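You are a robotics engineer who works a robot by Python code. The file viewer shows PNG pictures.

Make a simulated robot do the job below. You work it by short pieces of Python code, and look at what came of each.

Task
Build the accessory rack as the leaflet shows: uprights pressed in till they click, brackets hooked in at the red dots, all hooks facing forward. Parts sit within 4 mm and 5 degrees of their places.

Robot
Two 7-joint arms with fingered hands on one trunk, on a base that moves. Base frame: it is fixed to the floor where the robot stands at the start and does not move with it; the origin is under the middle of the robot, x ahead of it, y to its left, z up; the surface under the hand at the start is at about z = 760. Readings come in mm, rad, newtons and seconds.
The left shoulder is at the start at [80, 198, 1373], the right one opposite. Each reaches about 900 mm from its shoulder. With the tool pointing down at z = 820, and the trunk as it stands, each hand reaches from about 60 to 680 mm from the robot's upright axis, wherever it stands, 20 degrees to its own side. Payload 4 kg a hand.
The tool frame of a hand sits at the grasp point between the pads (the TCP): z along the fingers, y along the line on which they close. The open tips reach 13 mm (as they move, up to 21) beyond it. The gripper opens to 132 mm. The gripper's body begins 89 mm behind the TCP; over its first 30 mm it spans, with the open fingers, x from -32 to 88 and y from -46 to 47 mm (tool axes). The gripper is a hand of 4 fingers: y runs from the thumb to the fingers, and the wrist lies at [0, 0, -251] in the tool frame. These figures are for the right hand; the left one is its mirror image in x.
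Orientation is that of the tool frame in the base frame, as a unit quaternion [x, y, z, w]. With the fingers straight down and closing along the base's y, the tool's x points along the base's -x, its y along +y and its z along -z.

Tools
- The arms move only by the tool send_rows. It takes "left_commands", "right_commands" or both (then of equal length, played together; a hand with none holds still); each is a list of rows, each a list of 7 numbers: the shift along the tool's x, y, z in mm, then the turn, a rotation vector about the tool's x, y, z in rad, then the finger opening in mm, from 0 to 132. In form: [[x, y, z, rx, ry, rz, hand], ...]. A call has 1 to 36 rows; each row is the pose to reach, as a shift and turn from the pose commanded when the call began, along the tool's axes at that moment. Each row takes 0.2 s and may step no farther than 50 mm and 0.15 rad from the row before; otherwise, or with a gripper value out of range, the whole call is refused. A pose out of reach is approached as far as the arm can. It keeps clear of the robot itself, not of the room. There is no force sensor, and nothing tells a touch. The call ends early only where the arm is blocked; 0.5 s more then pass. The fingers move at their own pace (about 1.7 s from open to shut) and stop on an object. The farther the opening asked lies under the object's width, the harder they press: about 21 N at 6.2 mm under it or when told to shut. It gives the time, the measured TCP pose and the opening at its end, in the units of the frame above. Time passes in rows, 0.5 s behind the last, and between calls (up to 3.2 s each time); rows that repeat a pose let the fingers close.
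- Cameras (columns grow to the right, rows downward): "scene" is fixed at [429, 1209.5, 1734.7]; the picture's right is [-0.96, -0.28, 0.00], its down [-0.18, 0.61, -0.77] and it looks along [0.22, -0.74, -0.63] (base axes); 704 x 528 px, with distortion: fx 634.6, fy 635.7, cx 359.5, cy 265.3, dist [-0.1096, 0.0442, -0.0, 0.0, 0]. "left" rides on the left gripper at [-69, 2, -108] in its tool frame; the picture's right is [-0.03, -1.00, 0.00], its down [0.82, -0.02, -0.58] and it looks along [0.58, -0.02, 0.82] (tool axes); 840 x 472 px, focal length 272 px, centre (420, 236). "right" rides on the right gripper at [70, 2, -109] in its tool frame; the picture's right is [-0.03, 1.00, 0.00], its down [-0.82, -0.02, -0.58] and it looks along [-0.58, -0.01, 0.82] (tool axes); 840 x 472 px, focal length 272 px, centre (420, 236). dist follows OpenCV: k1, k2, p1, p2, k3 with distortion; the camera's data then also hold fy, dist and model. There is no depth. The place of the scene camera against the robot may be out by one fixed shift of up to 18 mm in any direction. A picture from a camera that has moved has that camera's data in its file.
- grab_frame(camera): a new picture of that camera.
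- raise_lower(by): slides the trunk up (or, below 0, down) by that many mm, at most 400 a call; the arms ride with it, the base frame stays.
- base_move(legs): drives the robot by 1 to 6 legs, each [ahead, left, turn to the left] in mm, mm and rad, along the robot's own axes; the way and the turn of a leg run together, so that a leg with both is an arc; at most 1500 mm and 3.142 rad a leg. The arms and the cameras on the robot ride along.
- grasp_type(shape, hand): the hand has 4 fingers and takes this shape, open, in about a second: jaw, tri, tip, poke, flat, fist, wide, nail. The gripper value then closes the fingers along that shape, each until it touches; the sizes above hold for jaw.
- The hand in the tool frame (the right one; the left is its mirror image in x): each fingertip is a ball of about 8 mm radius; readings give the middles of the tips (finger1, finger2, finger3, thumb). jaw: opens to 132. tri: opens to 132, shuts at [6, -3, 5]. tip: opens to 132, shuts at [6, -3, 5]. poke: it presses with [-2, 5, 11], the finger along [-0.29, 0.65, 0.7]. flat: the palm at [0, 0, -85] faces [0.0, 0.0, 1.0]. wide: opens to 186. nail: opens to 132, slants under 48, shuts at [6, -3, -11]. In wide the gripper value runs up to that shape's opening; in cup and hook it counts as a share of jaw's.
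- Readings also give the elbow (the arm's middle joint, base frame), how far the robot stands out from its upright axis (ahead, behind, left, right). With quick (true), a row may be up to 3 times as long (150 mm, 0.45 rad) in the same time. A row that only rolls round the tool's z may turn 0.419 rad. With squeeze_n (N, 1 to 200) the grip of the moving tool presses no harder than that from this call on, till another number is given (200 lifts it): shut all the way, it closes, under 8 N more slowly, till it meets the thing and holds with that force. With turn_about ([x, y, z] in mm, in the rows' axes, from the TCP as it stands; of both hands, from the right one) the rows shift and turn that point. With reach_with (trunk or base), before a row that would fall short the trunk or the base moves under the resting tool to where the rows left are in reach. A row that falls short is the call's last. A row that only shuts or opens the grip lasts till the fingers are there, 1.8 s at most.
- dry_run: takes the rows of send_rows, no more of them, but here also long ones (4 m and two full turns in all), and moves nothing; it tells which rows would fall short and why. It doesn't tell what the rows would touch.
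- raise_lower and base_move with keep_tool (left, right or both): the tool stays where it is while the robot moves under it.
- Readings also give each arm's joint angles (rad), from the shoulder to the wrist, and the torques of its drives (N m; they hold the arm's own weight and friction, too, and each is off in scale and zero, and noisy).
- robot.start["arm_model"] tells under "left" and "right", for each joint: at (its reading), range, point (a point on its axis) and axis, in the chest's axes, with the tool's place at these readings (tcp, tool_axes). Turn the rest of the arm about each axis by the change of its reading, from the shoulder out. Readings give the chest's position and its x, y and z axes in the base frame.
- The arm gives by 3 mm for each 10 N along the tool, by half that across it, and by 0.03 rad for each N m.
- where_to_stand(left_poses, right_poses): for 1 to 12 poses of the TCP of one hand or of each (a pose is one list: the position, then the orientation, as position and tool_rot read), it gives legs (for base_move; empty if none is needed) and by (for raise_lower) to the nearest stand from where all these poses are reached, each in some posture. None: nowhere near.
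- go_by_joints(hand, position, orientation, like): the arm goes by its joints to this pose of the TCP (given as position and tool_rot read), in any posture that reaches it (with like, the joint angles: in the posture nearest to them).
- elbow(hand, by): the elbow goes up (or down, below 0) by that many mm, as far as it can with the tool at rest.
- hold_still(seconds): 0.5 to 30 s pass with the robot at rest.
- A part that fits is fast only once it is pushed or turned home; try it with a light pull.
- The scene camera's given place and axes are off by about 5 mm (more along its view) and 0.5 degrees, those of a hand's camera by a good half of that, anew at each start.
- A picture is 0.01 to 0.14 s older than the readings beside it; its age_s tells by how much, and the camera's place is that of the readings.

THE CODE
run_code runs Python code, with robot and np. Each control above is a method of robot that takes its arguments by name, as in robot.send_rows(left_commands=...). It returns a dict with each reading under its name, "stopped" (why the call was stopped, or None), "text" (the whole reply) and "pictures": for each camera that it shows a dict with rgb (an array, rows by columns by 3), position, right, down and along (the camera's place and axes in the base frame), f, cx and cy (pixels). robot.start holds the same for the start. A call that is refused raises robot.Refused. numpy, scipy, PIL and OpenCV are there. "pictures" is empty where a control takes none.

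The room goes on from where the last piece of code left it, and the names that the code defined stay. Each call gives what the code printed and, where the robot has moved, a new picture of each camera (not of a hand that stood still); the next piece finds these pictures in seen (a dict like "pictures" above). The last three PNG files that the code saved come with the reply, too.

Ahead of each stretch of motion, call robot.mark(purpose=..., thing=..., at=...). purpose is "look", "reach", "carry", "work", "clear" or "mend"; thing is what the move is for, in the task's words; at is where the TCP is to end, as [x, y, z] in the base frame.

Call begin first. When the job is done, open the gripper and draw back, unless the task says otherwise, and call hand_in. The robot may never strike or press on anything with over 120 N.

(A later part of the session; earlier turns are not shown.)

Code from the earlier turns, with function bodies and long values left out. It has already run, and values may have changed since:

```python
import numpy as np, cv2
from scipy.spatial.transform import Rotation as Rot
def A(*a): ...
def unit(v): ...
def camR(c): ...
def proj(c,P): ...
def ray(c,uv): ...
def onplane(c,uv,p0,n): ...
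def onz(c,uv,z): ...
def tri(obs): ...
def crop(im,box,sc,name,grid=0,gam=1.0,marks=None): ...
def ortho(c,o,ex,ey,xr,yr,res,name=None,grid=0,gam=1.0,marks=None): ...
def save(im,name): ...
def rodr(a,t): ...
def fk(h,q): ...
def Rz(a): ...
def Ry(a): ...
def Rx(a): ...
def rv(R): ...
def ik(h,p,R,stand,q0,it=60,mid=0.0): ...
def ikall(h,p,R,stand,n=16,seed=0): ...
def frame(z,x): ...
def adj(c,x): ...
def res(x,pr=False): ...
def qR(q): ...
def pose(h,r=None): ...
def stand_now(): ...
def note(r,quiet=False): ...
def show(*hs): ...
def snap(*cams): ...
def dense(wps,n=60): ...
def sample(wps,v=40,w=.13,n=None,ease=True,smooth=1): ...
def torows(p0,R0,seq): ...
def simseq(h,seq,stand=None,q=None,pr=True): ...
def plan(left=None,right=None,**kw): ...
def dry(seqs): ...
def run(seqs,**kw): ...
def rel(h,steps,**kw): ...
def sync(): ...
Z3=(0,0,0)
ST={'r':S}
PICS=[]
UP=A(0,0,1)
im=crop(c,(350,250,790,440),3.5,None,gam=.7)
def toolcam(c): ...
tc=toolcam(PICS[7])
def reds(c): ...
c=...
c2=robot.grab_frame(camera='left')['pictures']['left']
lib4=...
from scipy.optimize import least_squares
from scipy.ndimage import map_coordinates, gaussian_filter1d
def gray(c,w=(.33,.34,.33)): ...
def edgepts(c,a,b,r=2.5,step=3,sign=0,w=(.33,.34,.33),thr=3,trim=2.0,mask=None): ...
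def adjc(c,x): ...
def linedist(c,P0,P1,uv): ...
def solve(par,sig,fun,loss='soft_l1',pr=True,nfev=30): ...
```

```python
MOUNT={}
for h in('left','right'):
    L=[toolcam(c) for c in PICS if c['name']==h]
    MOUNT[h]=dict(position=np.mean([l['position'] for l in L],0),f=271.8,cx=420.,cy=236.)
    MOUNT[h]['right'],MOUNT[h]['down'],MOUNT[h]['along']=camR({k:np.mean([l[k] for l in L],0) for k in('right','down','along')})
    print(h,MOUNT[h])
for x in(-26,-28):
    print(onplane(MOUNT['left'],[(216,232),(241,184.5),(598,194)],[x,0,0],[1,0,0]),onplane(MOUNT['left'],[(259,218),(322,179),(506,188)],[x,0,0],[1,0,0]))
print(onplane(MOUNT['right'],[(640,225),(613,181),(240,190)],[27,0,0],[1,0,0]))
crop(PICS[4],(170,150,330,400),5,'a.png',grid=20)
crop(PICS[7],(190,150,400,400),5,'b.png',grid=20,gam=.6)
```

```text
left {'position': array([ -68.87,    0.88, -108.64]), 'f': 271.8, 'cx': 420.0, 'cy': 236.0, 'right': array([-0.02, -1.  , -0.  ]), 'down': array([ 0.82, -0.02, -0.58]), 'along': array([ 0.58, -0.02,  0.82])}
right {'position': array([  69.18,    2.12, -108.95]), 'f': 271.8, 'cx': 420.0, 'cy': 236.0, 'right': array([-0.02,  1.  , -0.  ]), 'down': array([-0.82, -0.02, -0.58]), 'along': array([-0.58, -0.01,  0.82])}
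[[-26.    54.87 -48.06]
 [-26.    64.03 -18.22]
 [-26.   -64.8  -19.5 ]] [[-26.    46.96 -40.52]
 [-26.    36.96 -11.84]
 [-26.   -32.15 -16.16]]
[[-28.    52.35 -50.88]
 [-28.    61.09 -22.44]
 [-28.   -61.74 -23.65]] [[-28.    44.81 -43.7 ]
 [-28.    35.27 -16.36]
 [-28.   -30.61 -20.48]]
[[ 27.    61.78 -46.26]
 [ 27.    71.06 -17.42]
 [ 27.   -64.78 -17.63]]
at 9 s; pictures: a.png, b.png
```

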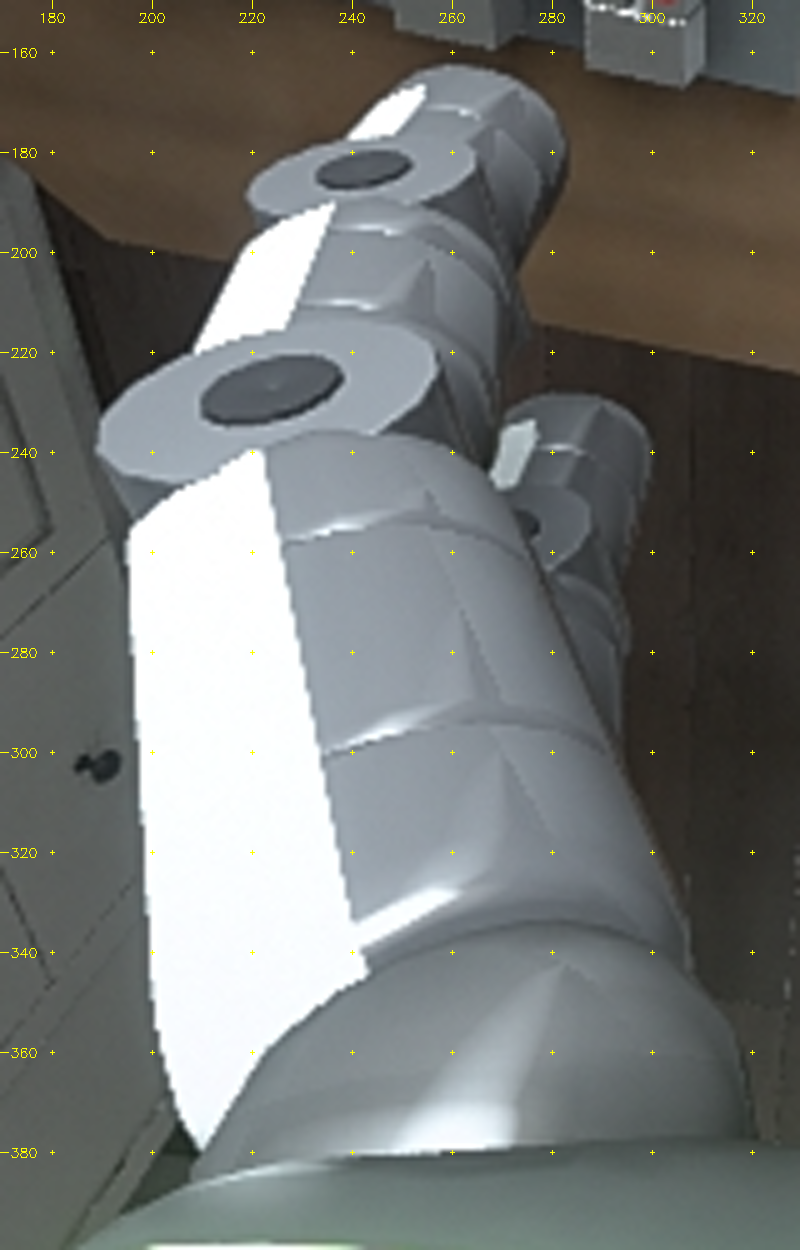

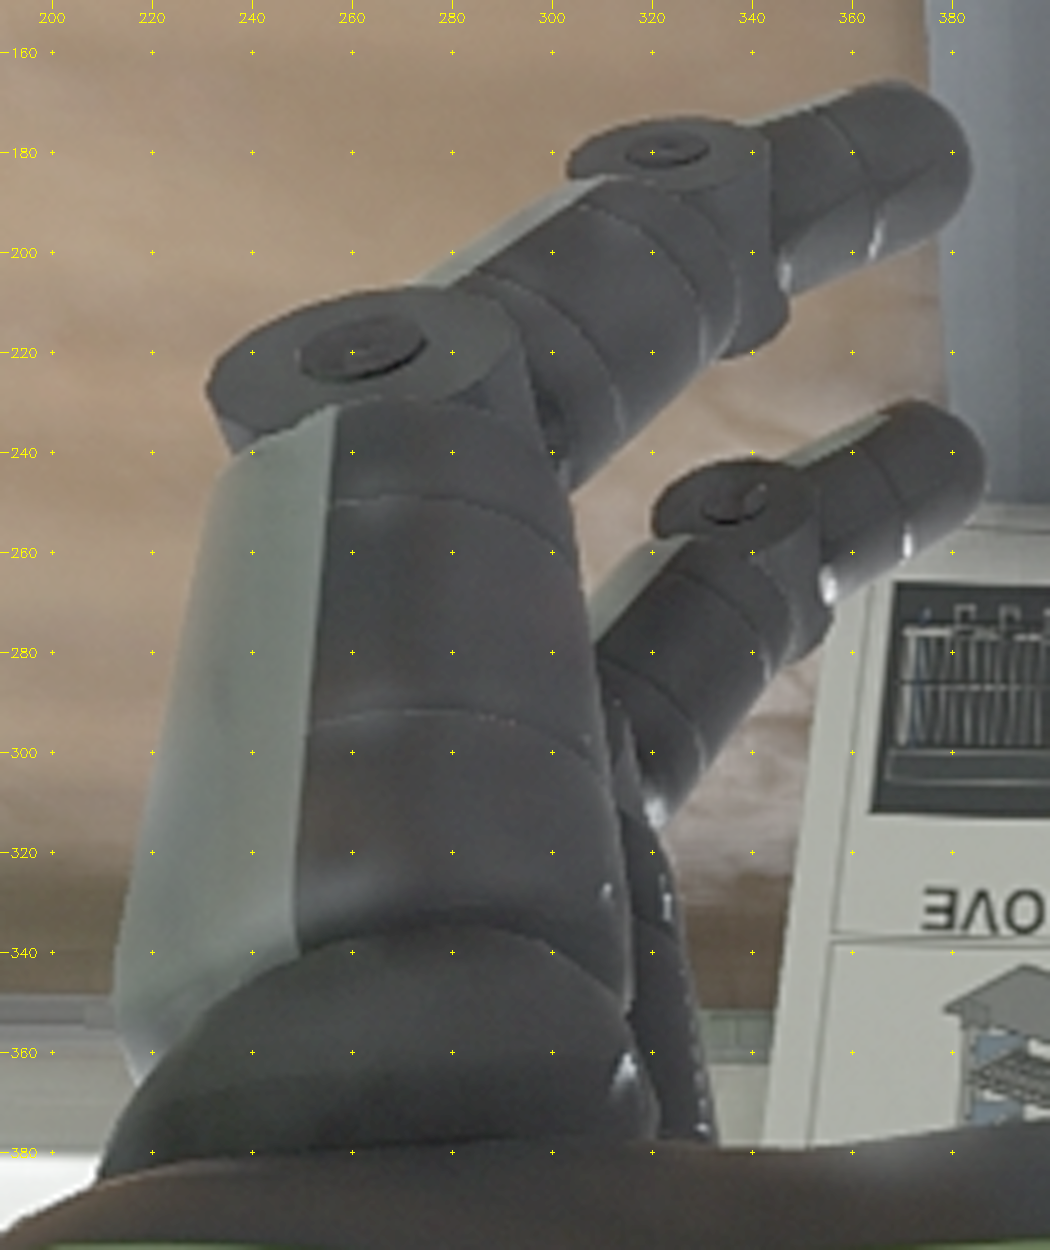

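```python
lib5=r'''
def fjoints(w):
    t=w/2+8; f=(w-34)/98
    return [(31,-87),(45+12*f-2*f*(f-1)*2,-43-4*f),(34+32*f,-16-2*f),(t,5)]
def fmask(c,pad=1.5):
    if c['name']=='scene': return None
    if '_mask' in c: return c['_mask']
    h=c['name']; m=np.zeros(c['rgb'].shape[:2],np.uint8); w=c['read'][h+'_gripper_width']; M=MOUNT[h]; J=fjoints(w); rad=[12,11.5,10,8.5]
    for sx in(-18,18):
        for sy in(-1,1):
            for k in range(3):
                for s in np.linspace(0,1,12):
                    P=A(sx,sy*(J[k][0]*(1-s)+J[k+1][0]*s),J[k][1]*(1-s)+J[k+1][1]*s); uv=proj(M,P); d=(P-M['position'])@M['along']
                    cv2.circle(m,(int(uv[0]),int(uv[1])),int((rad[k]*(1-s)+rad[k+1]*s+pad)*M['f']/d),1,-1)
    m[368 if h=='left' else 385:]=1; c['_mask']=m>0; return c['_mask']
def cam(c,p=None):
    p=CAL if p is None else p
    if isinstance(c,int): c=PICS[c]
    x=np.array(p[c['name']],float)
    if 'n%d'%c['id'] in p: x=x+p['n%d'%c['id']]
    return adjc(c,x)
def T3(p,pts):
    """p=(x,y,z,yaw deg)"""
    return np.array(pts,float)@Rz(p[3]).T+np.array(p[:3])
'''
open('lib5.py','w').write(lib5); exec(lib5)
# rack frame: origin between sockets on the plate top, x backward, y left
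def plate_pts(p):
    b,f,w=p['pdim']; return T3(p['rack'],[[b,w,0],[b,-w,0],[-f,-w,0],[-f,w,0]])
def sock_pts(p,side,outer=False,z=None):
    sp,hx,hy,h,wall=p['sock']; o=wall if outer else 0; z=h if z is None else z
    return T3(p['rack'],[[sx*(hx+o),side*sp+sy*(hy+o),z] for sx,sy in((1,1),(1,-1),(-1,-1),(-1,1))])
def up_dots(p,k):
    u=p['u'+k]; pit,dy,hw=p['udim']
    return T3([u[0],u[1],p['uz'],u[2]],[[pit*i,s*dy,0] for i in(0,1,3,4,7,8) for s in(1,-1)])
def up_edge(p,k,s,a,b):
    u=p['u'+k]; return T3([u[0],u[1],p['uz'],u[2]],[[a,s*p['udim'][2],0],[b,s*p['udim'][2],0]])
par=dict(left=np.zeros(6),right=np.zeros(6),scene=np.zeros(6),rack=A(646.5,62.5,767,-6.4),pdim=A(33,165,178),sock=A(149,10.5,13,33,3),uA=A(823,284,168.7),uB=A(621,368,-11.5),uz=786.5,udim=A(31.3,7.2,12.4))
use=[0,2,4,5,7,8]
for i in use[1:]: par['n%d'%i]=np.zeros(6)
sig=dict(left=A(3,3,4,5,5,5),right=A(3,3,4,5,5,5),scene=A(12,12,12,9,9,9),rack=30,pdim=30,sock=A(10,3,3,10,1),uA=30,uB=30,uz=30,udim=5)
for i in use[1:]: sig['n%d'%i]=A(.5,.5,.5,1.5,1.5,1.5)
DOT=[]
for i in(0,2,4,5,7):
    d=reds(PICS[i]); P=onz(PICS[i],d[:,:2],786.5); allp=np.r_[up_dots(par,'A'),up_dots(par,'B')]
    off={0:A(-4,-7,0),2:A(3,5,0),4:A(-3,-1,0),5:A(2,1,0),7:A(5,1,0)}[i]
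    for q,uv in zip(P,d):
        j=np.argmin(np.linalg.norm(allp-(q-off),axis=1)); e=np.linalg.norm(allp[j]-(q-off))
        if e<6 and not(i==7 and uv[0]>470 and uv[1]>205): DOT.append((i,j,uv[:2]))
print(len(DOT))
PT=[(0,lambda p:plate_pts(p)[2],(494.3,242.3)),(0,lambda p:plate_pts(p)[3],(454,336.2)),(0,lambda p:plate_pts(p)[1],(419.7,224.7)),
(2,lambda p:plate_pts(p)[2],(545.5,193)),(2,lambda p:plate_pts(p)[3],(812.5,213.5)),(2,lambda p:plate_pts(p)[1],(505,301)),
(4,lambda p:plate_pts(p)[0],(367,16)),(4,lambda p:plate_pts(p)[3],(363,186.5)),(4,lambda p:plate_pts(p)[1],(674.8,71)),(5,lambda p:plate_pts(p)[1],(473.7,163)),(7,lambda p:plate_pts(p)[0],(331,64.5)),(8,lambda p:plate_pts(p)[1],(356,178.5)),
(4,lambda p:sock_pts(p,1).mean(0),(389,65.3)),(5,lambda p:sock_pts(p,-1).mean(0),(515.3,139.7)),(4,lambda p:sock_pts(p,-1).mean(0),(651,109.5)),(8,lambda p:sock_pts(p,-1).mean(0),(396,213)),
(0,lambda p:sock_pts(p,1).mean(0),(389.3,297)),(2,lambda p:sock_pts(p,1).mean(0),(726.5,311.7)),(0,lambda p:sock_pts(p,-1).mean(0),(431.7,223.3)),(2,lambda p:sock_pts(p,-1).mean(0),(536.7,301))]
EDG=[]
def fun(p):
    C={i:cam(i,p) for i in use}; allp=np.r_[up_dots(p,'A'),up_dots(p,'B')]; r=[]
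    for i,j,uv in DOT: r.append((proj(C[i],allp[j])-uv)/.25)
    for i,f,uv in PT: r.append((proj(C[i],f(p))-uv)/.7)
    for i,f,uv in EDG:
        a,b=f(p); r.append(linedist(C[i],a,b,uv)/(.3*max(1,np.sqrt(len(uv)/5))))
    for h,P,uv in TIP: r.append((proj(adjc(MOUNT[h],p[h]),P)-uv)/2)
    return np.concatenate(r)
TIP=[]
par=solve(par,sig,fun)
def addedge(i,f,**kw):
    c=cam(i,par); a,b=f(par); uv=proj(c,a+(b-a)*np.linspace(0,1,9)[:,None]); pts=np.concatenate([edgepts(PICS[i],uv[k],uv[k+1],mask=fmask(PICS[i]),trim=1,step=6,**kw) for k in range(8)]) if np.linalg.norm(uv[0]-uv[-1])>80 else edgepts(PICS[i],uv[0],uv[-1],mask=fmask(PICS[i]),**kw)
    if len(pts): EDG.append((i,f,pts))
ims=[]
for i in(4,5,7,8):
    c=cam(i,par); mk=[proj(c,plate_pts(par)[[0,1,2,3,0]])] if i in (4,8) else []
    mk+=[proj(c,sock_pts(par,s,o)[[0,1,2,3,0]]) for s in(1,-1) for o in(0,1)]
    im=crop(c,(0,0,840,472),1,None,marks=mk); im[fmask(PICS[i])]//=2; ims.append(im)
save(np.vstack([np.hstack(ims[:2]),np.hstack(ims[2:])]),'a.png')
```

```text
56
   left [-0.47 -1.5  -5.1  -1.37  0.6   0.73] +- [0.92 1.49 1.78 3.11 2.59 2.54]
   right [-1.08  0.   -0.37 -6.26  4.11 -1.98] +- [1.37 1.8  1.78 2.02 2.51 2.09]
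   scene [-3.15  5.69 -1.58  0.67  3.32 -6.06] +- [4.52 4.56 4.43 3.16 3.25 2.62]
   rack [648.35  62.97 764.7   -6.54] +- [0.57 0.62 2.02 0.14]
   pdim [ 39.08 158.77 178.26] +- [0.48 0.72 0.5 ]
   sock [149.39  10.5   13.    32.84   3.  ] +- [0.54 3.   3.   0.66 1.  ]
   uA [824.18 283.82 168.6 ] +- [0.7  0.65 0.14]
   uB [622.77 373.   -11.67] +- [0.64 0.72 0.16]
   uz 783.94 +- 2.05
   udim [31.8   7.35 12.4 ] +- [0.09 0.05 5.  ]
   n 152 median|r| 0.2 >3: 0
at 9 s; pictures: a.png
```

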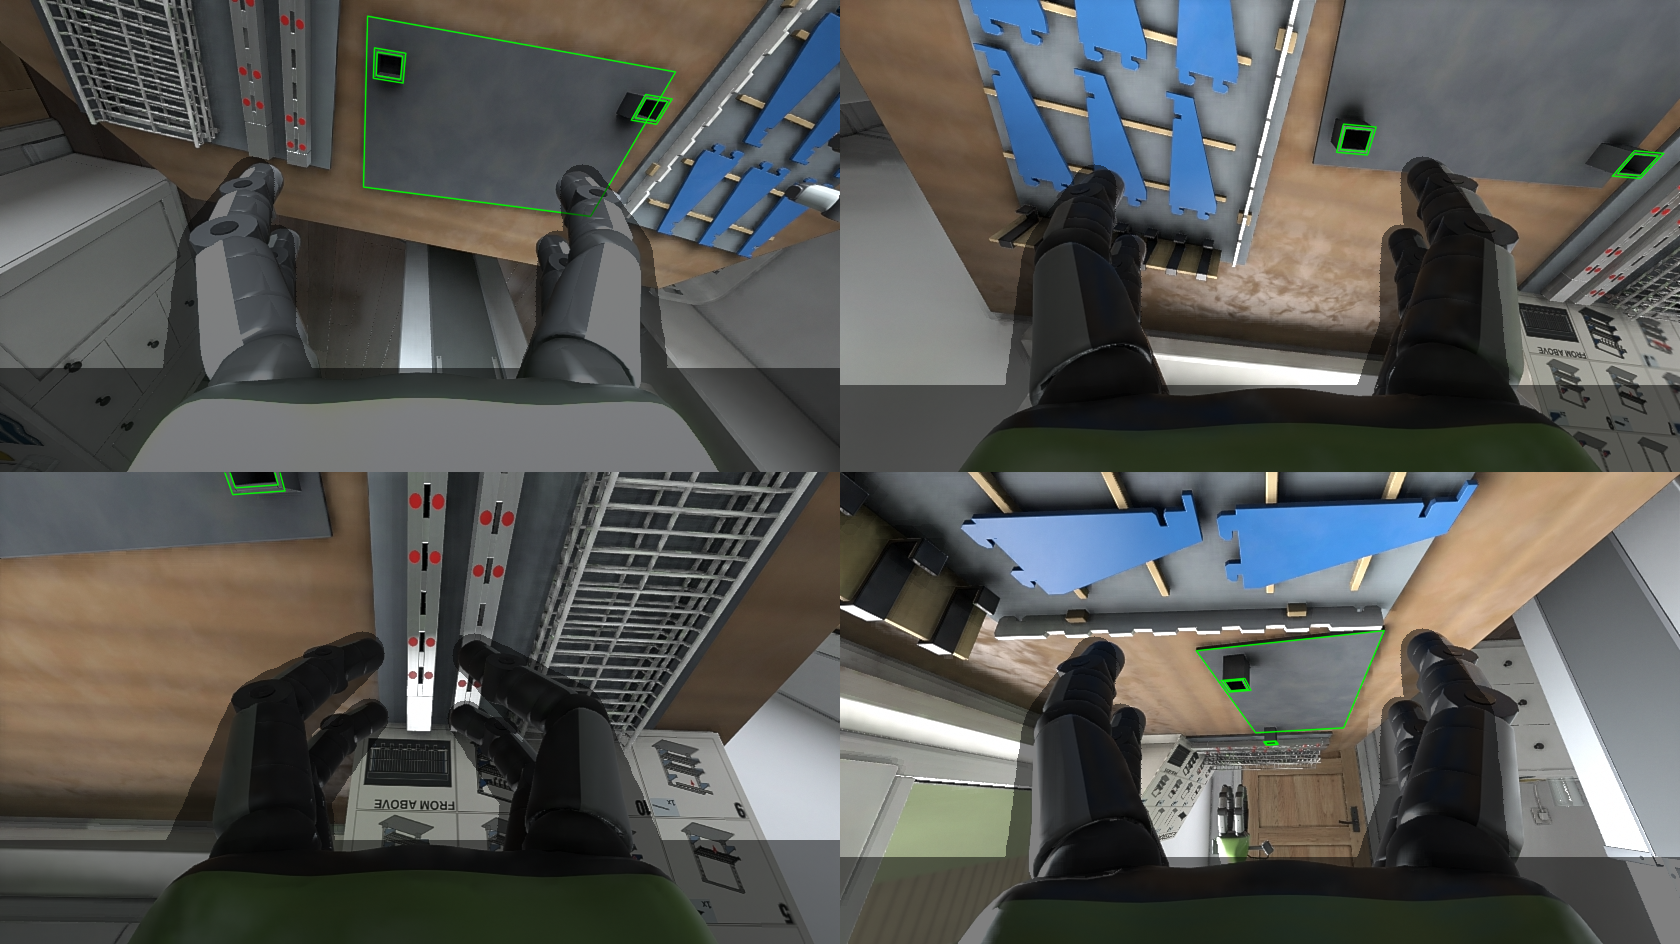

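```python
EDG=[]
for i in use:
    for k in range(4):
        if i in(0,) : 
            if k==3: continue
        if i in(7,) and k not in(0,3): continue
        if i==5 and k in(2,): continue
        if i==8 and k in(1,): continue
        if i==2 and k in (1,2): continue
        if i==4 and k==1: continue
        if i==5 and k==3: continue
        if i==0 and k==2: continue
        def f(p,k=k): P=plate_pts(p); return P[k],P[(k+1)%4]
        if i==7:
            def f(p,k=k):
                P=plate_pts(p); return (P[0],P[0]+(P[1]-P[0])*.7) if k==0 else (P[0],P[0]+(P[3]-P[0])*.2)
            if k==3: continue
        addedge(i,f,r=1.5,w=(-1,0,1),thr=1.5)
for i,s in((4,1),(5,-1),(4,-1),(8,-1)):
    for k in range(4):
        def f(p,k=k,s=s): P=sock_pts(p,s); return P[k],P[(k+1)%4]
        addedge(i,f,r=1.8)
for i in(4,7):
    for k in 'AB':
        for s in(1,-1):
            def f(p,k=k,s=s): return up_edge(p,k,s,0,150)
            if i==4 and s==(1 if k=='A' else -1): continue
            if i==7 and k=='B' and s==-1: continue
            addedge(i,f,r=1.5)
# fingertip outlines
TIPS=[]
def tipedges(i,angs):
    c=PICS[i];h=c['name'];M=adjc(MOUNT[h],par[h]);w=c['read'][h+'_gripper_width'];g=gray(c)
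    for sx in(-18,18):
        for sy in(-1,1):
            P=A(sx,sy*(w/2+8),5); uv=proj(M,P); r0=8*M['f']/((P-M['position'])@M['along']); J=fjoints(w); ud=proj(M,A(sx,sy*J[2][0],J[2][1])); a0=np.arctan2(*(uv-ud)[::-1]); pts=[]
            for a in a0+np.radians(np.arange(-70,71,10)):
                d=A(np.cos(a),np.sin(a)); t=A(-d[1],d[0]); 
                far=(sx>0)==(h=='left')
                if far and w>100 and (d[0]>0)==(uv[0]>420) and abs(d[0])>.3: continue
                e=edgepts(c,uv+d*r0-t*1.2,uv+d*r0+t*1.2,r=4,trim=.5,thr=3)
                if len(e): pts.append(e.mean(0))
            if len(pts)>4: TIPS.append((i,P,np.array(pts)))
for i in(1,4,7,2,5,8): tipedges(i,None)
fun0=fun
def tipres(p):
    r=[]
    for i,P,uv in TIPS:
        M=adjc(MOUNT[PICS[i]['name']],p[PICS[i]['name']]); d=ray(M,uv); v=P+A(0,0,p['tip'][1])-M['position']; r.append((np.linalg.norm(np.cross(d,v),axis=1)-p['tip'][0])/.6)
    return np.concatenate(r)
def fun1(p): return np.r_[fun0(p),tipres(p)]
par['tip']=A(8,0); sig['tip']=A(.5,.5)
par=solve(par,sig,fun1)
C={i:cam(i,par) for i in use}
print([(i,len(uv),round(float(np.median(linedist(C[i],*f(par),uv))),2)) for i,f,uv in EDG])
print(np.round(tipres(par)[::5]*.6,1))
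ims=[]
for i in (4,7,5):
    ims.append(crop(PICS[i],(200,150,640,280),3.5,None,marks=[u for j,P,uv in TIPS if j==i for u in uv],gam=.7))
save(np.vstack(ims),'a.png')
```

```text
left [-0.95  1.03 -6.35 -3.67 -1.25  0.1 ] +- [0.29 0.41 0.45 2.   1.71 1.07]
   right [-1.62  1.27 -1.22 -4.7   3.22 -2.15] +- [0.25 0.35 0.45 1.3  1.23 0.86]
   scene [-2.95  4.8  -3.49 -0.24  3.77 -5.  ] +- [2.82 3.07 3.17 2.11 1.96 1.88]
   rack [648.53  62.43 767.08  -6.53] +- [0.32 0.34 0.64 0.05]
   pdim [ 39.75 159.16 179.28] +- [0.14 0.28 0.23]
   sock [149.4    9.15  12.66  33.12   3.  ] +- [0.19 0.07 0.06 0.29 1.  ]
   uA [824.55 283.62 168.66] +- [0.51 0.49 0.07]
   uB [623.05 372.61 -11.62] +- [0.45 0.56 0.09]
   uz 786.18 +- 0.7
   udim [31.81  7.35 12.53] +- [0.06 0.04 0.06]
   tip [7.44 0.12] +- [0.09 0.47]
   n 968 median|r| 0.19 >3: 37
[(0, 18, 0.05), (0, 22, -0.02), (2, 8, 0.04), (2, 22, -0.05), (4, 53, -0.02), (4, 34, 0.04), (4, 29, -0.03), (5, 39, 0.07), (5, 12, -0.15), (7, 56, -0.03), (8, 20, -0.15), (8, 20, -0.08), (8, 12, 0.14), (4, 8, -0.01), (4, 7, 0.01), (4, 6, -3.13), (4, 7, -0.2), (5, 8, -0.0), (5, 7, 0.1), (5, 8, 0.02), (5, 7, -0.02), (4, 6, 0.07), (4, 7, 0.04), (4, 5, -2.78), (4, 6, -0.03), (8, 3, 0.1), (8, 5, 0.17), (8, 3, 0.06), (8, 5, 0.23), (4, 7, -0.02), (4, 17, -0.02), (7, 34, 0.06), (7, 34, -0.0), (7, 23, -0.02)]
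[-1.2  0.4  0.3 -0.1  0.2  0.2  0.3  0.8  0.2 -0.1 -0.5 -2.1 -0.4 -0.   0.9 -0.4 -0.1  0.1  0.2  0.3  1.1  0.2  0.2  0.3 -0.1 -0.  -0.4 -0.1 -0.2 -2.   0.4
 -2.8  0.1  0.3 -0.7  0.6 -0.1 -0.2 -2.  -0.1 -2.8 -0.1  0.3 -0.5  0.7 -0.1 -0.  -0.2  0.9  0.   0.2  0.4]
at 9 s; pictures: a.png
```

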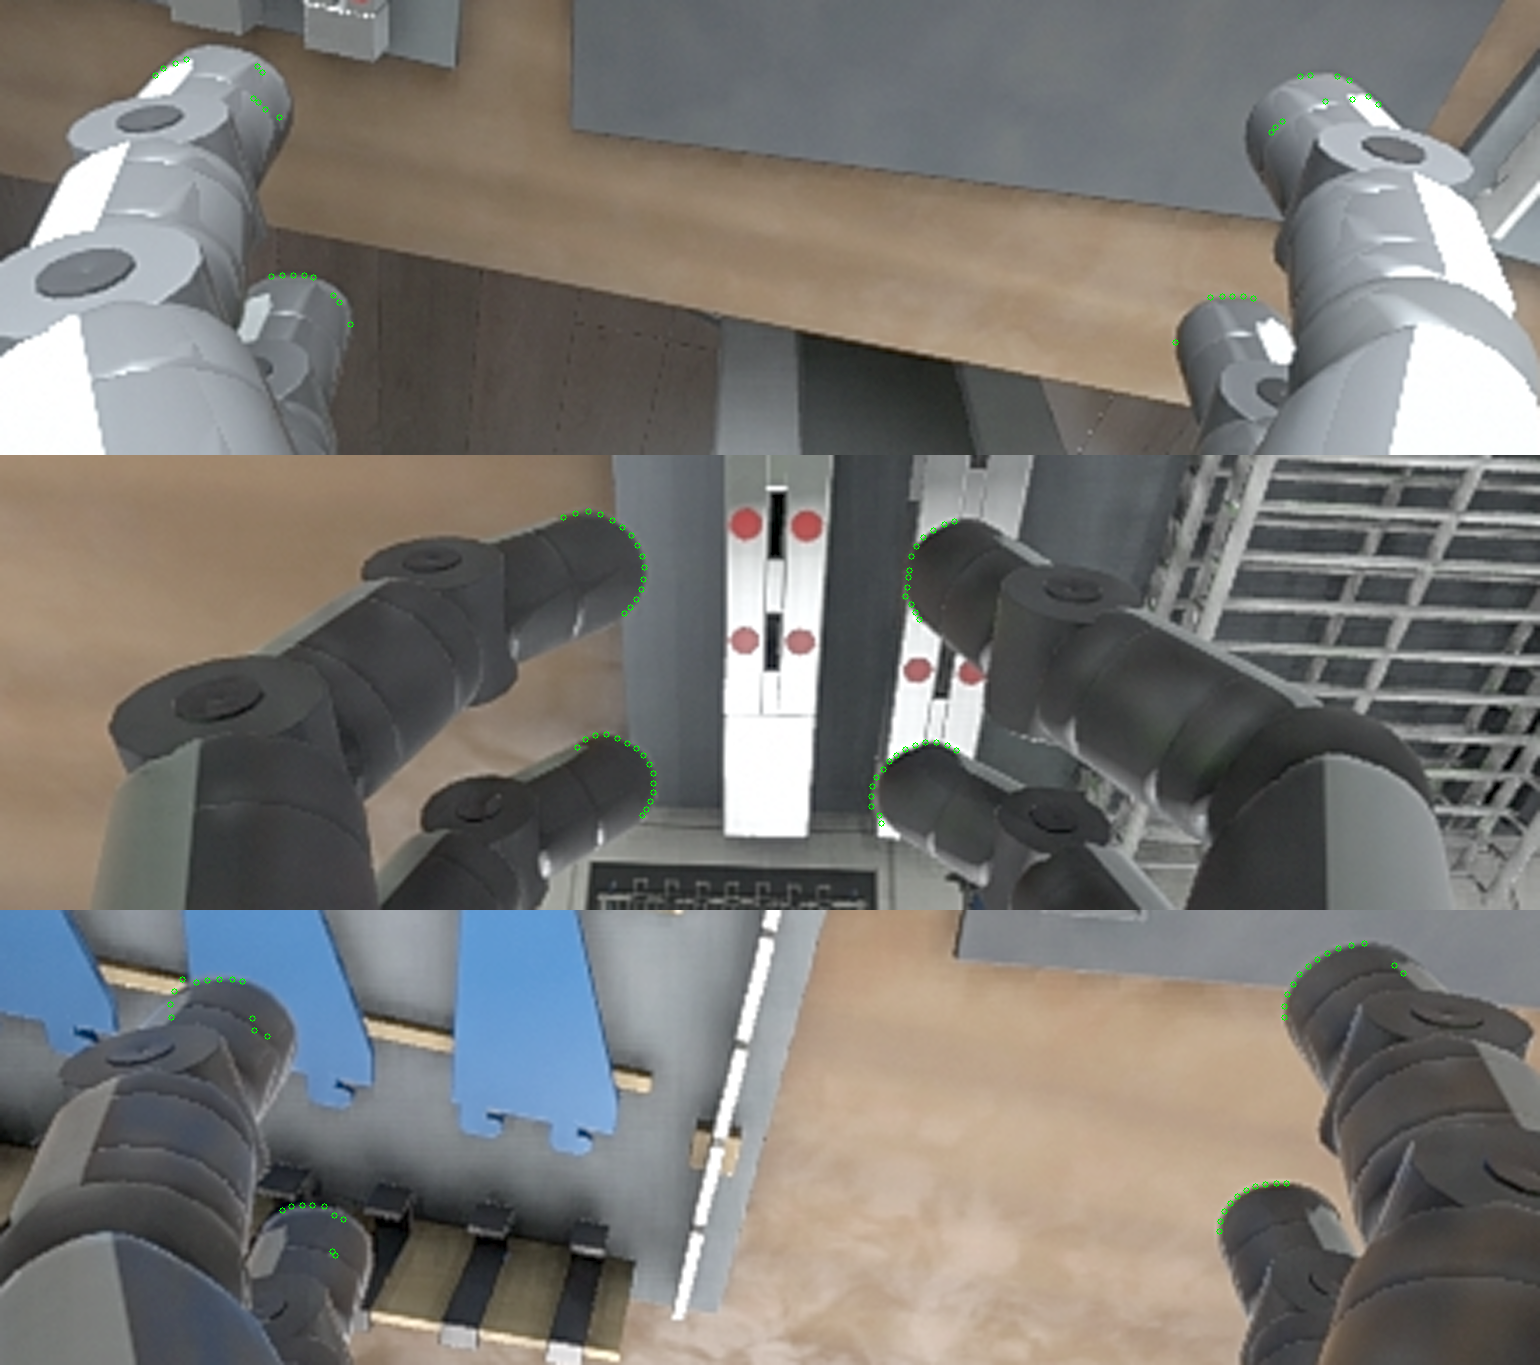

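```python
def cam(c,p=None):
    p=CAL if p is None else p
    if isinstance(c,int): c=PICS[c]
    x=np.array(p[c['name']],float)
    if 'n%d'%c['id'] in p: x=x+p['n%d'%c['id']]
    d=adjc(c,x); k=1+p.get('f'+c['name'],0)/100; d['f']=c['f']*k
    if 'fy' in c: d['fy']=c['fy']*k
    return d
def mount(h,p=None):
    p=CAL if p is None else p; M=adjc(MOUNT[h],p[h]); M['f']=M['f']*(1+p.get('f'+h,0)/100); return M
def tipres(p):
    r=[]
    for i,P,uv in TIPS:
        M=mount(PICS[i]['name'],p); d=ray(M,uv); v=P+A(0,0,p['tip'][1])-M['position']; r.append((np.linalg.norm(np.cross(d,v),axis=1)-p['tip'][0])/1.5)
    return np.concatenate(r)
par.update(fleft=0.,fright=0.,fscene=0.); sig.update(fleft=1,fright=1,fscene=1)
par['_0pdim']=A(40,160,180); sig['pdim']=.1; par['_0sock']=A(150,9.2,12.7,33,3); sig['sock']=A(.05,2,2,3,1); par['_0udim']=A(32,7.4,12.5); sig['udim']=A(.01,1,1)
par=solve(par,sig,fun1)
for i in use[1:]: print(i,par['n%d'%i])
CAL=par
crop(PICS[4],(235,100,325,175),14,'a.png',grid=10,gam=.7)
crop(PICS[7],(395,0,540,130),9,'b.png',grid=10,gam=.7)
```

```text
left [-0.77  1.   -5.66 -3.26 -1.02 -0.6 ] +- [0.34 0.48 0.79 1.98 1.7  1.4 ]
   right [-1.69  1.23 -1.53 -4.91  2.48 -2.47] +- [0.35 0.43 0.83 1.43 1.43 1.2 ]
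   scene [-3.06  5.74 -6.84 -0.36  4.26 -5.73] +- [3.05 3.11 8.76 2.13 2.11 1.93]
   rack [648.61  62.62 766.24  -6.55] +- [0.34 0.36 0.66 0.06]
   pdim [ 39.95 159.95 179.99] +- [0.08 0.09 0.08]
   sock [149.99   9.18  12.7   33.58   3.  ] +- [0.05 0.07 0.06 0.27 1.  ]
   uA [825.74 284.65 168.6 ] +- [0.44 0.45 0.08]
   uB [623.12 374.38 -11.65] +- [0.5  0.43 0.1 ]
   uz 785.16 +- 0.69
   udim [32.   7.4 12.6] +- [0.01 0.04 0.06]
   tip [ 7.46 -0.1 ] +- [0.18 0.47]
   fleft -0.65 +- 0.29
   fright 0.08 +- 0.32
   fscene -0.33 +- 0.65
   n 968 median|r| 0.15 >3: 10
2 [-0.26 -0.35 -0.13 -0.93  0.26  0.12]
4 [-0.25  0.11 -0.62 -0.43  0.83 -0.32]
5 [-0.25 -0.13 -0.04 -0.89  0.92  0.02]
7 [ 0.57 -0.13  0.06 -0.12 -1.28 -0.1 ]
8 [-0.3  -0.38 -0.18  0.28  0.08 -0.16]
at 9 s; pictures: a.png, b.png
```

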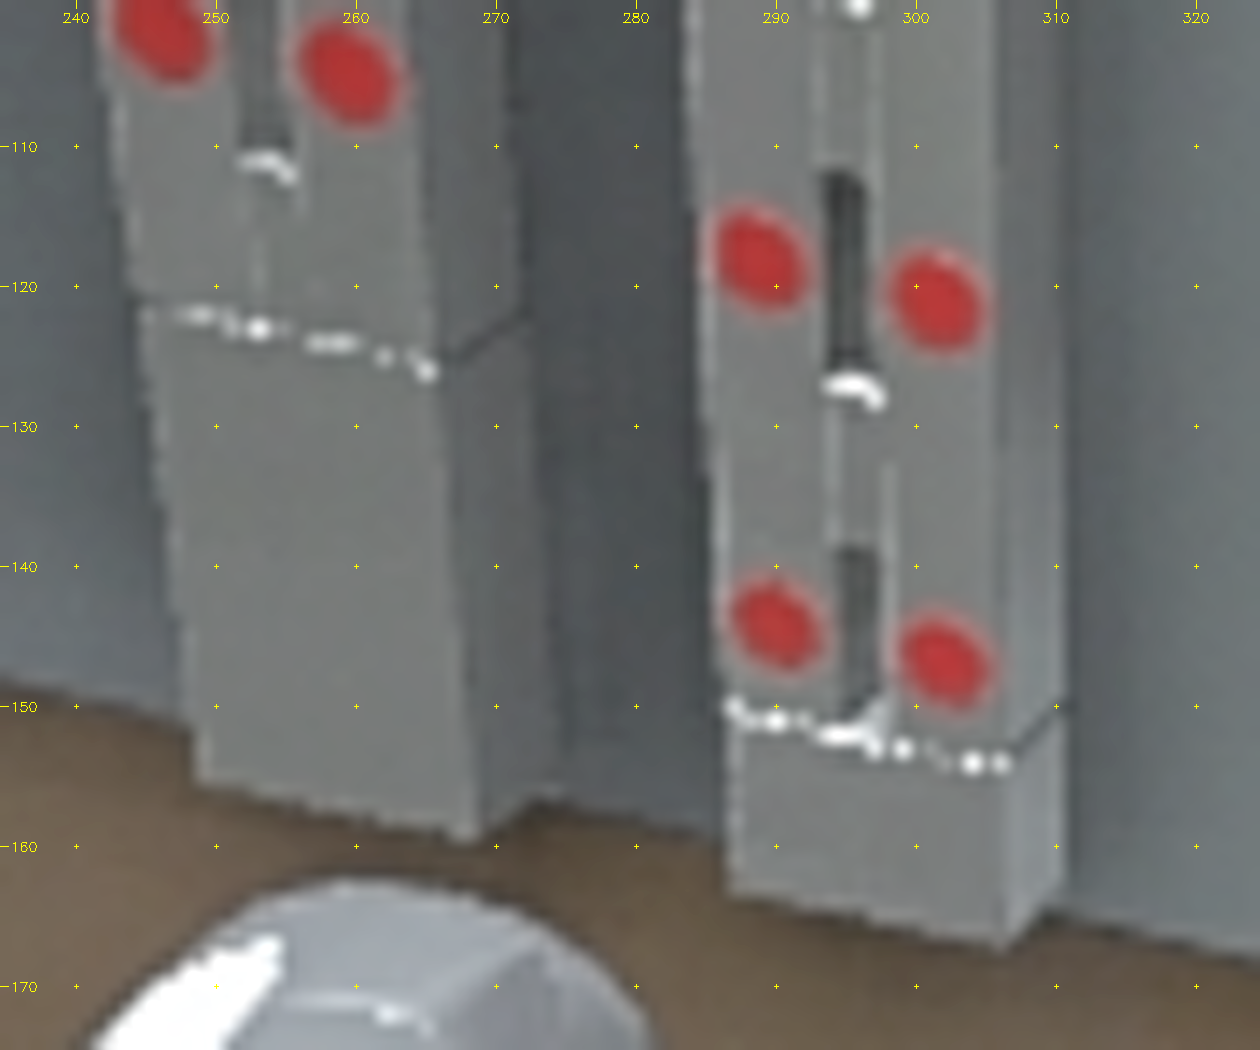

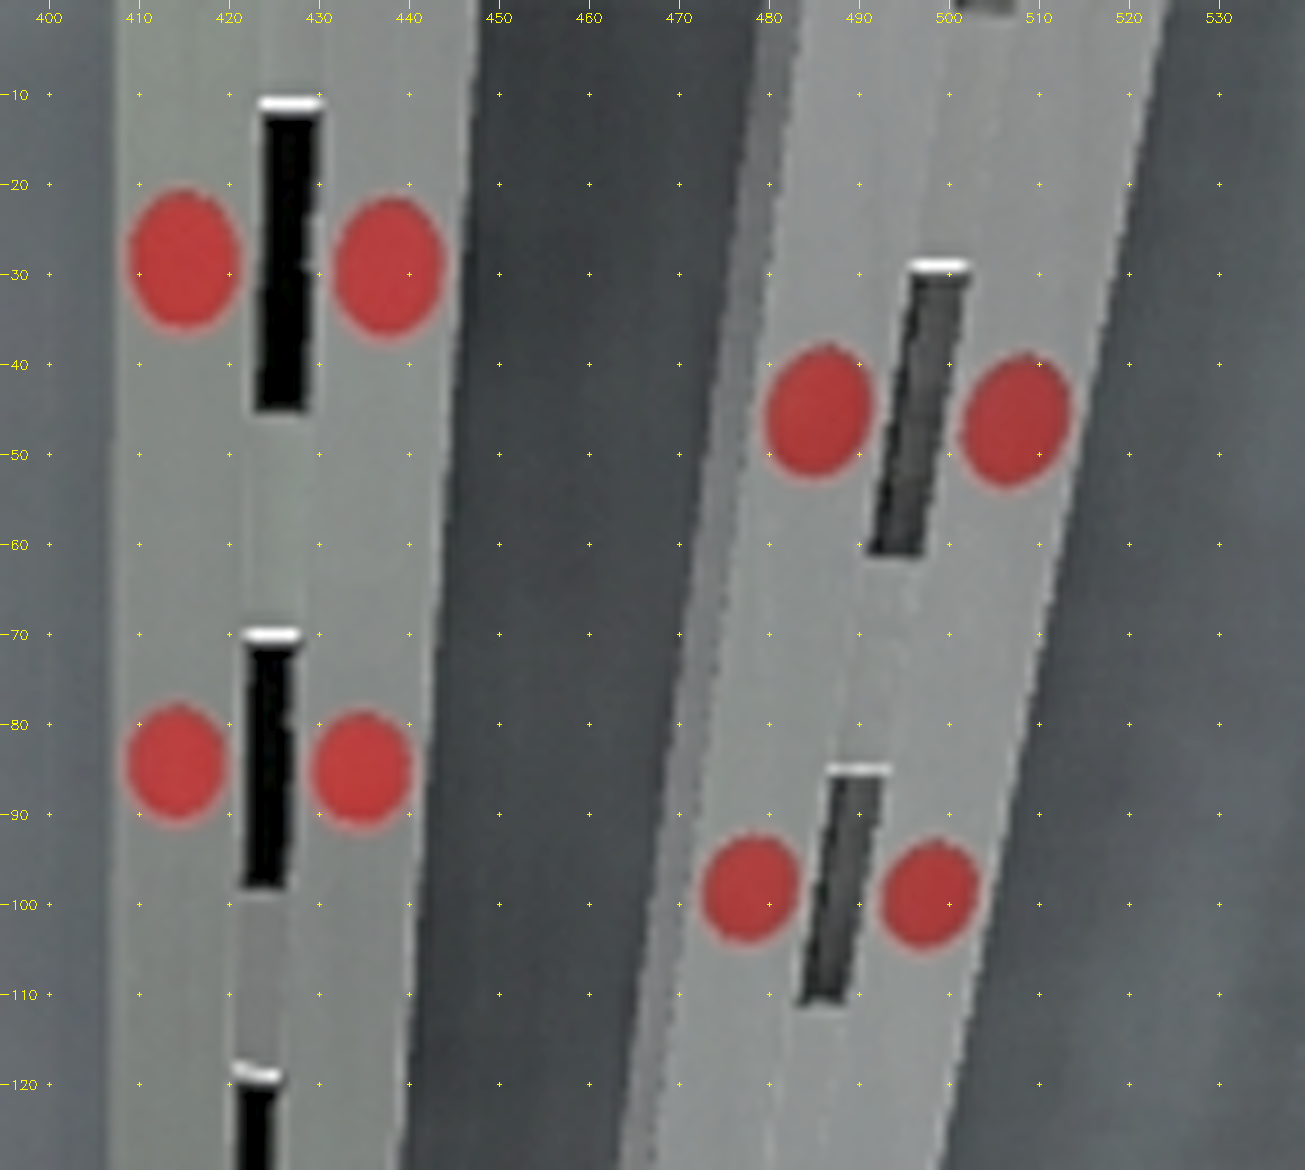

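```python
def inU(P,k):
    u=CAL['u'+k]; return (np.array(P)-A(u[0],u[1],CAL['uz']))@Rz(u[2])
z=CAL['uz']
print('B bottom',inU(onz(cam(4),[(248.5,155.3),(268.5,159.7),(245,122),(265,125.5)],z),'B'))
print('A top',inU(onz(cam(4),[(286.7,163.3),(306.3,167.2),(287,150.3),(306,154)],z),'A'))
print('A bottom',inU(onz(cam(7),[(406.5,258.5),(430.5,258.8)],z),'A'))
print('slots',inU(onz(cam(7),[(423.5,10.3),(430.2,10.5),(422.8,45.4),(428.9,45.4),(421.8,69.5),(427.8,69.5),(421.3,98.3),(426.4,98.3)],z),'A'))
for k,uv,s in(('B',(275,156.3),-1),('A',(310.7,162.5),1)):
    a,b=up_edge(CAL,k,s,0,100); n=np.cross(b-a,UP); print('side bottom',k,inU(onplane(cam(4),uv,a,n),k))
print('B in A',inU(up_edge(CAL,'B',-1,100,200),'A'))
for i,k in((4,'B'),): print(inU(onz(cam(4),[(197,146),(168,0),(211,140),(189,0)],z+35),'B'))
print('scene A bottom',inU(onz(cam(0),[(281,304.5)],z),'A'))
```

```text
B bottom [[-66.8   12.88   0.  ]
 [-67.01 -12.09   0.  ]
 [-24.3   11.8    0.  ]
 [-23.   -11.59   0.  ]]
A top [[283.12 -12.94   0.  ]
 [282.84  12.45   0.  ]
 [265.04 -11.64   0.  ]
 [264.52  12.28   0.  ]]
A bottom [[-67.65  12.63   0.  ]
 [-67.32 -13.09   0.  ]]
slots [[137.36   2.26   0.  ]
 [137.4   -1.98   0.  ]
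 [119.2    2.04   0.  ]
 [119.33  -2.06   0.  ]
 [105.38   2.23   0.  ]
 [105.51  -1.98   0.  ]
 [ 87.19   1.97   0.  ]
 [ 87.3   -1.8    0.  ]]
side bottom B [-68.57 -12.6  -18.23]
side bottom A [282.69  12.6  -17.55]
B in A [[116.41 -34.87   0.  ]
 [ 16.41 -34.44   0.  ]]
[[-52.33  50.28  35.  ]
 [ 80.06  45.27  35.  ]
 [-41.35  33.17  35.  ]
 [ 84.29  27.25  35.  ]]
scene A bottom [[-66.25 -14.86   0.  ]]
at 9 s; pictures: none, as the robot has not moved
```

```python
def uP(k,v): u=CAL['u'+k]; return T3([u[0],u[1],CAL['uz'],u[2]],v)
tA=Rz(CAL['uA'][2])@A(-1,0,0); RA=frame(-UP,tA); gA=uP('A',[43,.5,-2])
print(gA)
robot.mark(purpose='reach',thing='first upright',at=gA.round().tolist())
sq=plan(left=[(gA+[0,0,40],RA,31),(gA+[0,0,14],RA,31)],v=30)
run(sq); c=snap('left'); show('left')
def fitU(c,k,guess=None):
    d=reds(c); C=cam(c); P=onz(C,d[:,:2],CAL['uz']); D=up_dots(CAL,k); out=[]
    for q in P:
        j=np.argmin(np.linalg.norm(D-q,axis=1))
        if np.linalg.norm(D[j]-q)<5: out.append(inU(q,k)-inU(D[j],k))
    return np.array(out)
print(fitU(c,'A'))
```

```text
[783.49 292.66 783.16]
left err [ 0.21  0.64 -0.26] rot deg [ 0.25  0.21 -0.31] w 31.7
pic 9 left
left p [783.7 293.3 796.9] x [0.9792, -0.2029, -0.0044] z [-0.0036, 0.0044, -1.0] w 31.7 q [0.05 0.24 0.33 1.   2.52 1.92 0.7 ] elb [478.8, 276.3, 1083.3]
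t 10.4 stand [ 238.6   70.5    0.1 1370.3]
[[-0.35  0.61  0.  ]
 [-0.38  0.59  0.  ]
 [ 0.73 -0.49  0.  ]]
at 10 s; pictures: scene, left
```

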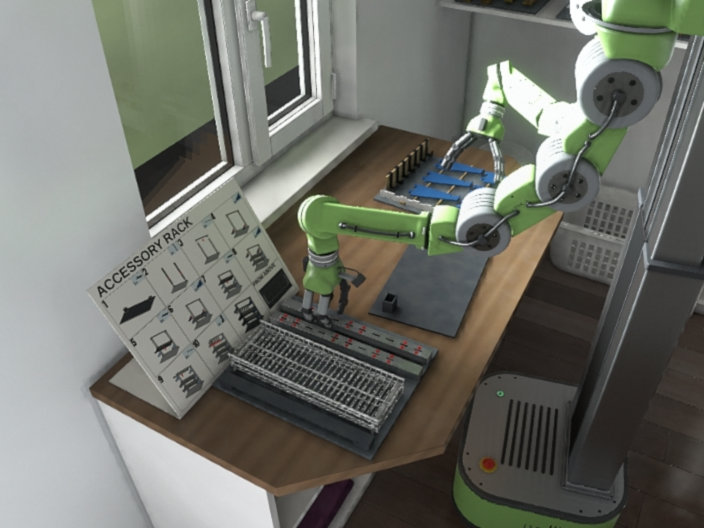

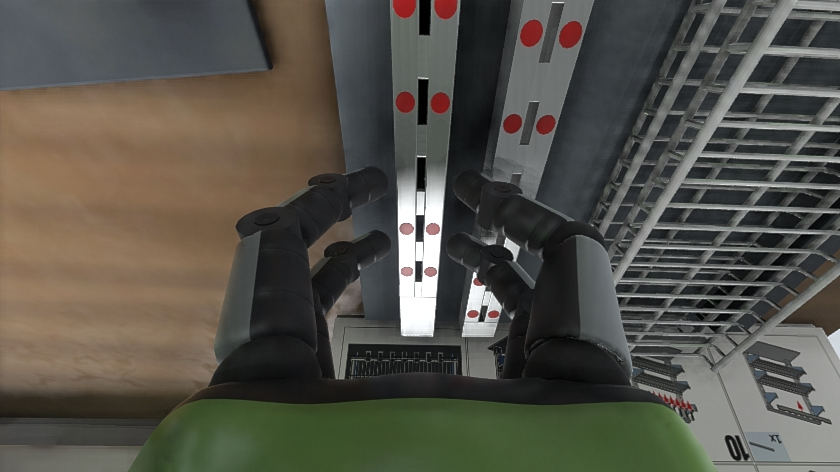

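```python
rel('left',[((0,-.3,-9),Z3,31),((-.1,-.5,-14),Z3,31),((-.1,-.5,-14),Z3,0)])
c=snap('left'); show('left'); print(ST['r']['left_fingertips'], ST['r']['left_joint torques'])
def rack(v): return T3(CAL['rack'],v)
XR=Rz(CAL['rack'][3])@A(1,0,0); YR=Rz(CAL['rack'][3])@A(0,1,0); RI=frame(XR,-UP)
def jpath(h,p0,R0,q0,p1,R1,q1,ctrl,g,n=12):
    """turn as the joints would, go along a Bezier curve"""
    st=stand_now(); C=Rz(st[2]); pts=[np.array(p0,float)]+[np.array(c,float) for c in ctrl]+[np.array(p1,float)]; out=[]
    E0=R0@(C@fk(h,q0)[1]).T; E1=R1@(C@fk(h,q1)[1]).T
    for s in np.arange(1,n+1)/n:
        b=list(pts)
        while len(b)>1: b=[x*(1-s)+y*s for x,y in zip(b[:-1],b[1:])]
        R=C@fk(h,np.array(q0)*(1-s)+np.array(q1)*s)[1]; R=Rot.from_rotvec(rv(E0)*(1-s)+rv(E1)*s).as_matrix()@R
        out.append((b[0],R,g))
    return out
p0,R0=pose('left'); p1=p0+[-25,-8,110]; pe=rack([-7,-150,33.5+110+25])
q1=ik('left',p1,R0,stand_now(),ST['r']['left_joint angles'],mid=.05)[0]
for q,pts in ikall('left',pe,RI,stand_now()): print(q,pts[3])
qe=ik('left',pe,RI,stand_now(),[-1.3,0,.3,1,1.2,1.2,-.3],mid=.05)[0]
W=[(p0+[0,0,35],R0,0),(p1,R0,0)]+jpath('left',p1,R0,q1,pe+[0,0,15],RI,qe,[p1+[-30,-40,110],pe+[30,100,80]],0)+[(pe,RI,0)]
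sq=plan(left=W,v=35,w=.11); dry(sq)
for p,R,g in sq['left']: print(p,'bottom',p+R@A(110,0,7),'top',p+R@A(-240,0,7),'wrist',p-251*R[:,2])
```

```text
left p [783.5 291.8 785.4] err [ 0.11 -0.36  2.24] rot deg [ 0.55 -0.28 -0.19] w 22.9
pic 10 left
left p [783.5 291.8 785.4] x [0.9796, -0.201, 0.003] z [0.005, 0.0095, -0.9999] w 22.9 q [0.04 0.26 0.29 0.98 2.55 1.85 0.73] elb [479.3, 278.0, 1083.9]
t 12.1 stand [ 238.    70.6    0.1 1369.5]
[[-18.2, 16.3, 5.3], [18.1, 17.1, 5.4], [18.5, -18.4, 3.3], [-17.3, -18.5, 5.4]] [0.73, 11.12, 6.73, 4.04, 0.03, -0.05, 0.03]
[-1.4  -0.15  0.35  1.11  1.05  1.53 -0.18] [ 324.48  224.81 1046.43]
[-1.4   0.2  -0.37  1.53 -1.18 -1.53 -2.48] [ 323.66  229.43 1033.42]
left rows 34 worst 0.0 maxdq 0.16 min|q6| 1.53 elbow zmin 1041 q [-1.4  -0.1   0.24  1.19  1.05  1.53 -0.2 ]
DRY every row is in reach
[783.5  291.8  805.89] bottom [891.29 269.76 799.22] top [548.43 340.1  798.18] wrist [ 782.25  289.4  1056.88]
[776.18 289.46 838.73] bottom [883.97 267.42 832.06] top [541.11 337.75 831.02] wrist [ 774.93  287.06 1089.72]
[767.  286.2 869.9] bottom [874.79 264.16 863.23] top [531.93 334.5  862.19] wrist [ 765.75  283.81 1120.89]
[758.83 281.67 894.48] bottom [866.13 257.49 887.3 ] top [524.81 334.98 887.89] wrist [ 757.78  275.15 1145.39]
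[753.65 275.78 910.05] bottom [858.52 243.23 900.47] top [524.94 348.85 908.77] wrist [ 752.56  252.71 1159.98]
[749.61 268.57 921.17] bottom [851.35 228.03 908.69] top [527.87 360.5  926.41] wrist [ 747.04  229.13 1169.04]
[745.3  260.   931.24] bottom [843.21 211.85 915.61] top [532.2  369.93 943.62] wrist [ 739.34  204.88 1176.04]
[740.78 250.3  940.36] bottom [834.23 195.12 921.12] top [537.82 376.92 960.99] wrist [ 730.1   180.09 1181.11]
[736.06 239.57 948.56] bottom [824.47 177.93 925.48] top [544.68 381.55 977.98] wrist [ 718.92  155.22 1184.34]
[731.19 227.97 955.92] bottom [814.03 160.57 928.66] top [552.64 383.68 994.98] wrist [ 706.32  130.48 1185.87]
[726.19 215.63 962.48] bottom [803.02 143.22 930.82] top [ 561.57  383.32 1011.75] wrist [ 692.21  106.18 1185.79]
[721.08 202.61 968.29] bottom [791.53 126.   932.01] top [ 571.31  380.42 1028.29] wrist [ 676.8    82.56 1184.22]
[715.9  189.06 973.38] bottom [779.67 109.11 932.27] top [ 581.69  374.96 1044.63] wrist [ 660.34   59.82 1181.25]
[710.65 174.97 977.7 ] bottom [767.59  92.57 931.69] top [ 592.44  366.89 1060.43] wrist [ 642.71   38.13 1176.85]
[705.36 160.49 981.37] bottom [755.32  76.56 930.29] top [ 603.53  356.28 1075.95] wrist [ 624.49   17.71 1171.3 ]
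[700.05 145.68 984.3 ] bottom [743.11  61.16 928.17] top [ 614.48  343.13 1090.78] wrist [ 605.43   -1.35 1164.39]
[694.73 130.61 986.61] bottom [730.96  46.42 925.38] top [ 625.33  327.57 1105.11] wrist [ 586.07  -18.82 1156.5 ]
[689.44 115.41 988.32] bottom [719.05  32.47 922.04] top [ 635.74  309.68 1118.79] wrist [ 566.48  -34.61 1147.62]
[684.17 100.08 989.43] bottom [707.53  19.28 918.19] top [ 645.4   289.57 1131.7 ] wrist [ 546.76  -48.66 1137.74]
[678.96  84.73 989.97] bottom [696.34   6.91 913.88] top [ 654.48  267.43 1143.83] wrist [ 527.41  -60.81 1127.28]
[673.83  69.42 989.82] bottom [685.94  -4.6  909.06] top [ 662.09  243.4  1154.88] wrist [ 508.2   -71.14 1115.56]
[668.78  54.2  989.14] bottom [676.08 -15.3  903.9 ] top [ 668.74  217.71 1164.96] wrist [ 489.71  -79.49 1103.43]
[663.83  39.16 987.93] bottom [667.02 -25.16 898.48] top [ 673.91  190.6  1173.98] wrist [ 471.99  -85.9  1090.67]
[659.    24.32 986.19] bottom [658.89 -34.25 892.82] top [ 677.33  162.31 1181.82] wrist [ 455.16  -90.41 1077.23]
[654.3    9.77 983.94] bottom [651.46 -42.57 886.98] top [ 679.53  133.07 1188.42] wrist [ 439.64  -92.95 1063.78]
[649.78  -4.35 981.06] bottom [645.41 -50.1  880.88] top [ 679.24  103.41 1193.59] wrist [ 425.31  -93.63 1049.17]
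[645.43 -18.08 977.69] bottom [640.19 -56.97 874.69] top [ 677.52   73.37 1197.36] wrist [ 412.57  -92.47 1034.68]
[641.25 -31.34 973.84] bottom [636.08 -63.22 868.46] top [ 673.82   43.38 1199.69] wrist [ 401.49  -89.6  1019.91]
[637.28 -44.08 969.49] bottom [633.21 -68.95 862.19] top [ 667.9    13.84 1200.49] wrist [ 392.17  -85.13 1004.67]
[633.51 -56.24 964.69] bottom [631.18 -74.13 855.95] top [ 660.67  -15.19 1199.69] wrist [384.83 -79.08 989.94]
[630.03 -67.59 959.29] bottom [630.69 -78.83 849.65] top [ 650.83  -42.71 1197.2 ] wrist [379.51 -71.59 974.23]
[627.   -77.54 953.28] bottom [631.28 -82.4  843.25] top [ 639.89  -68.32 1192.86] wrist [376.54 -62.05 958.83]
[624.55 -85.6  946.69] bottom [631.51 -86.4  836.69] top [ 631.51  -86.4  1186.69] wrist [375.19 -56.99 946.69]
[624.55 -85.6  934.74] bottom [631.51 -86.4  824.74] top [ 631.51  -86.4  1174.74] wrist [375.19 -56.99 934.74]
at 12 s; pictures: scene, left
```

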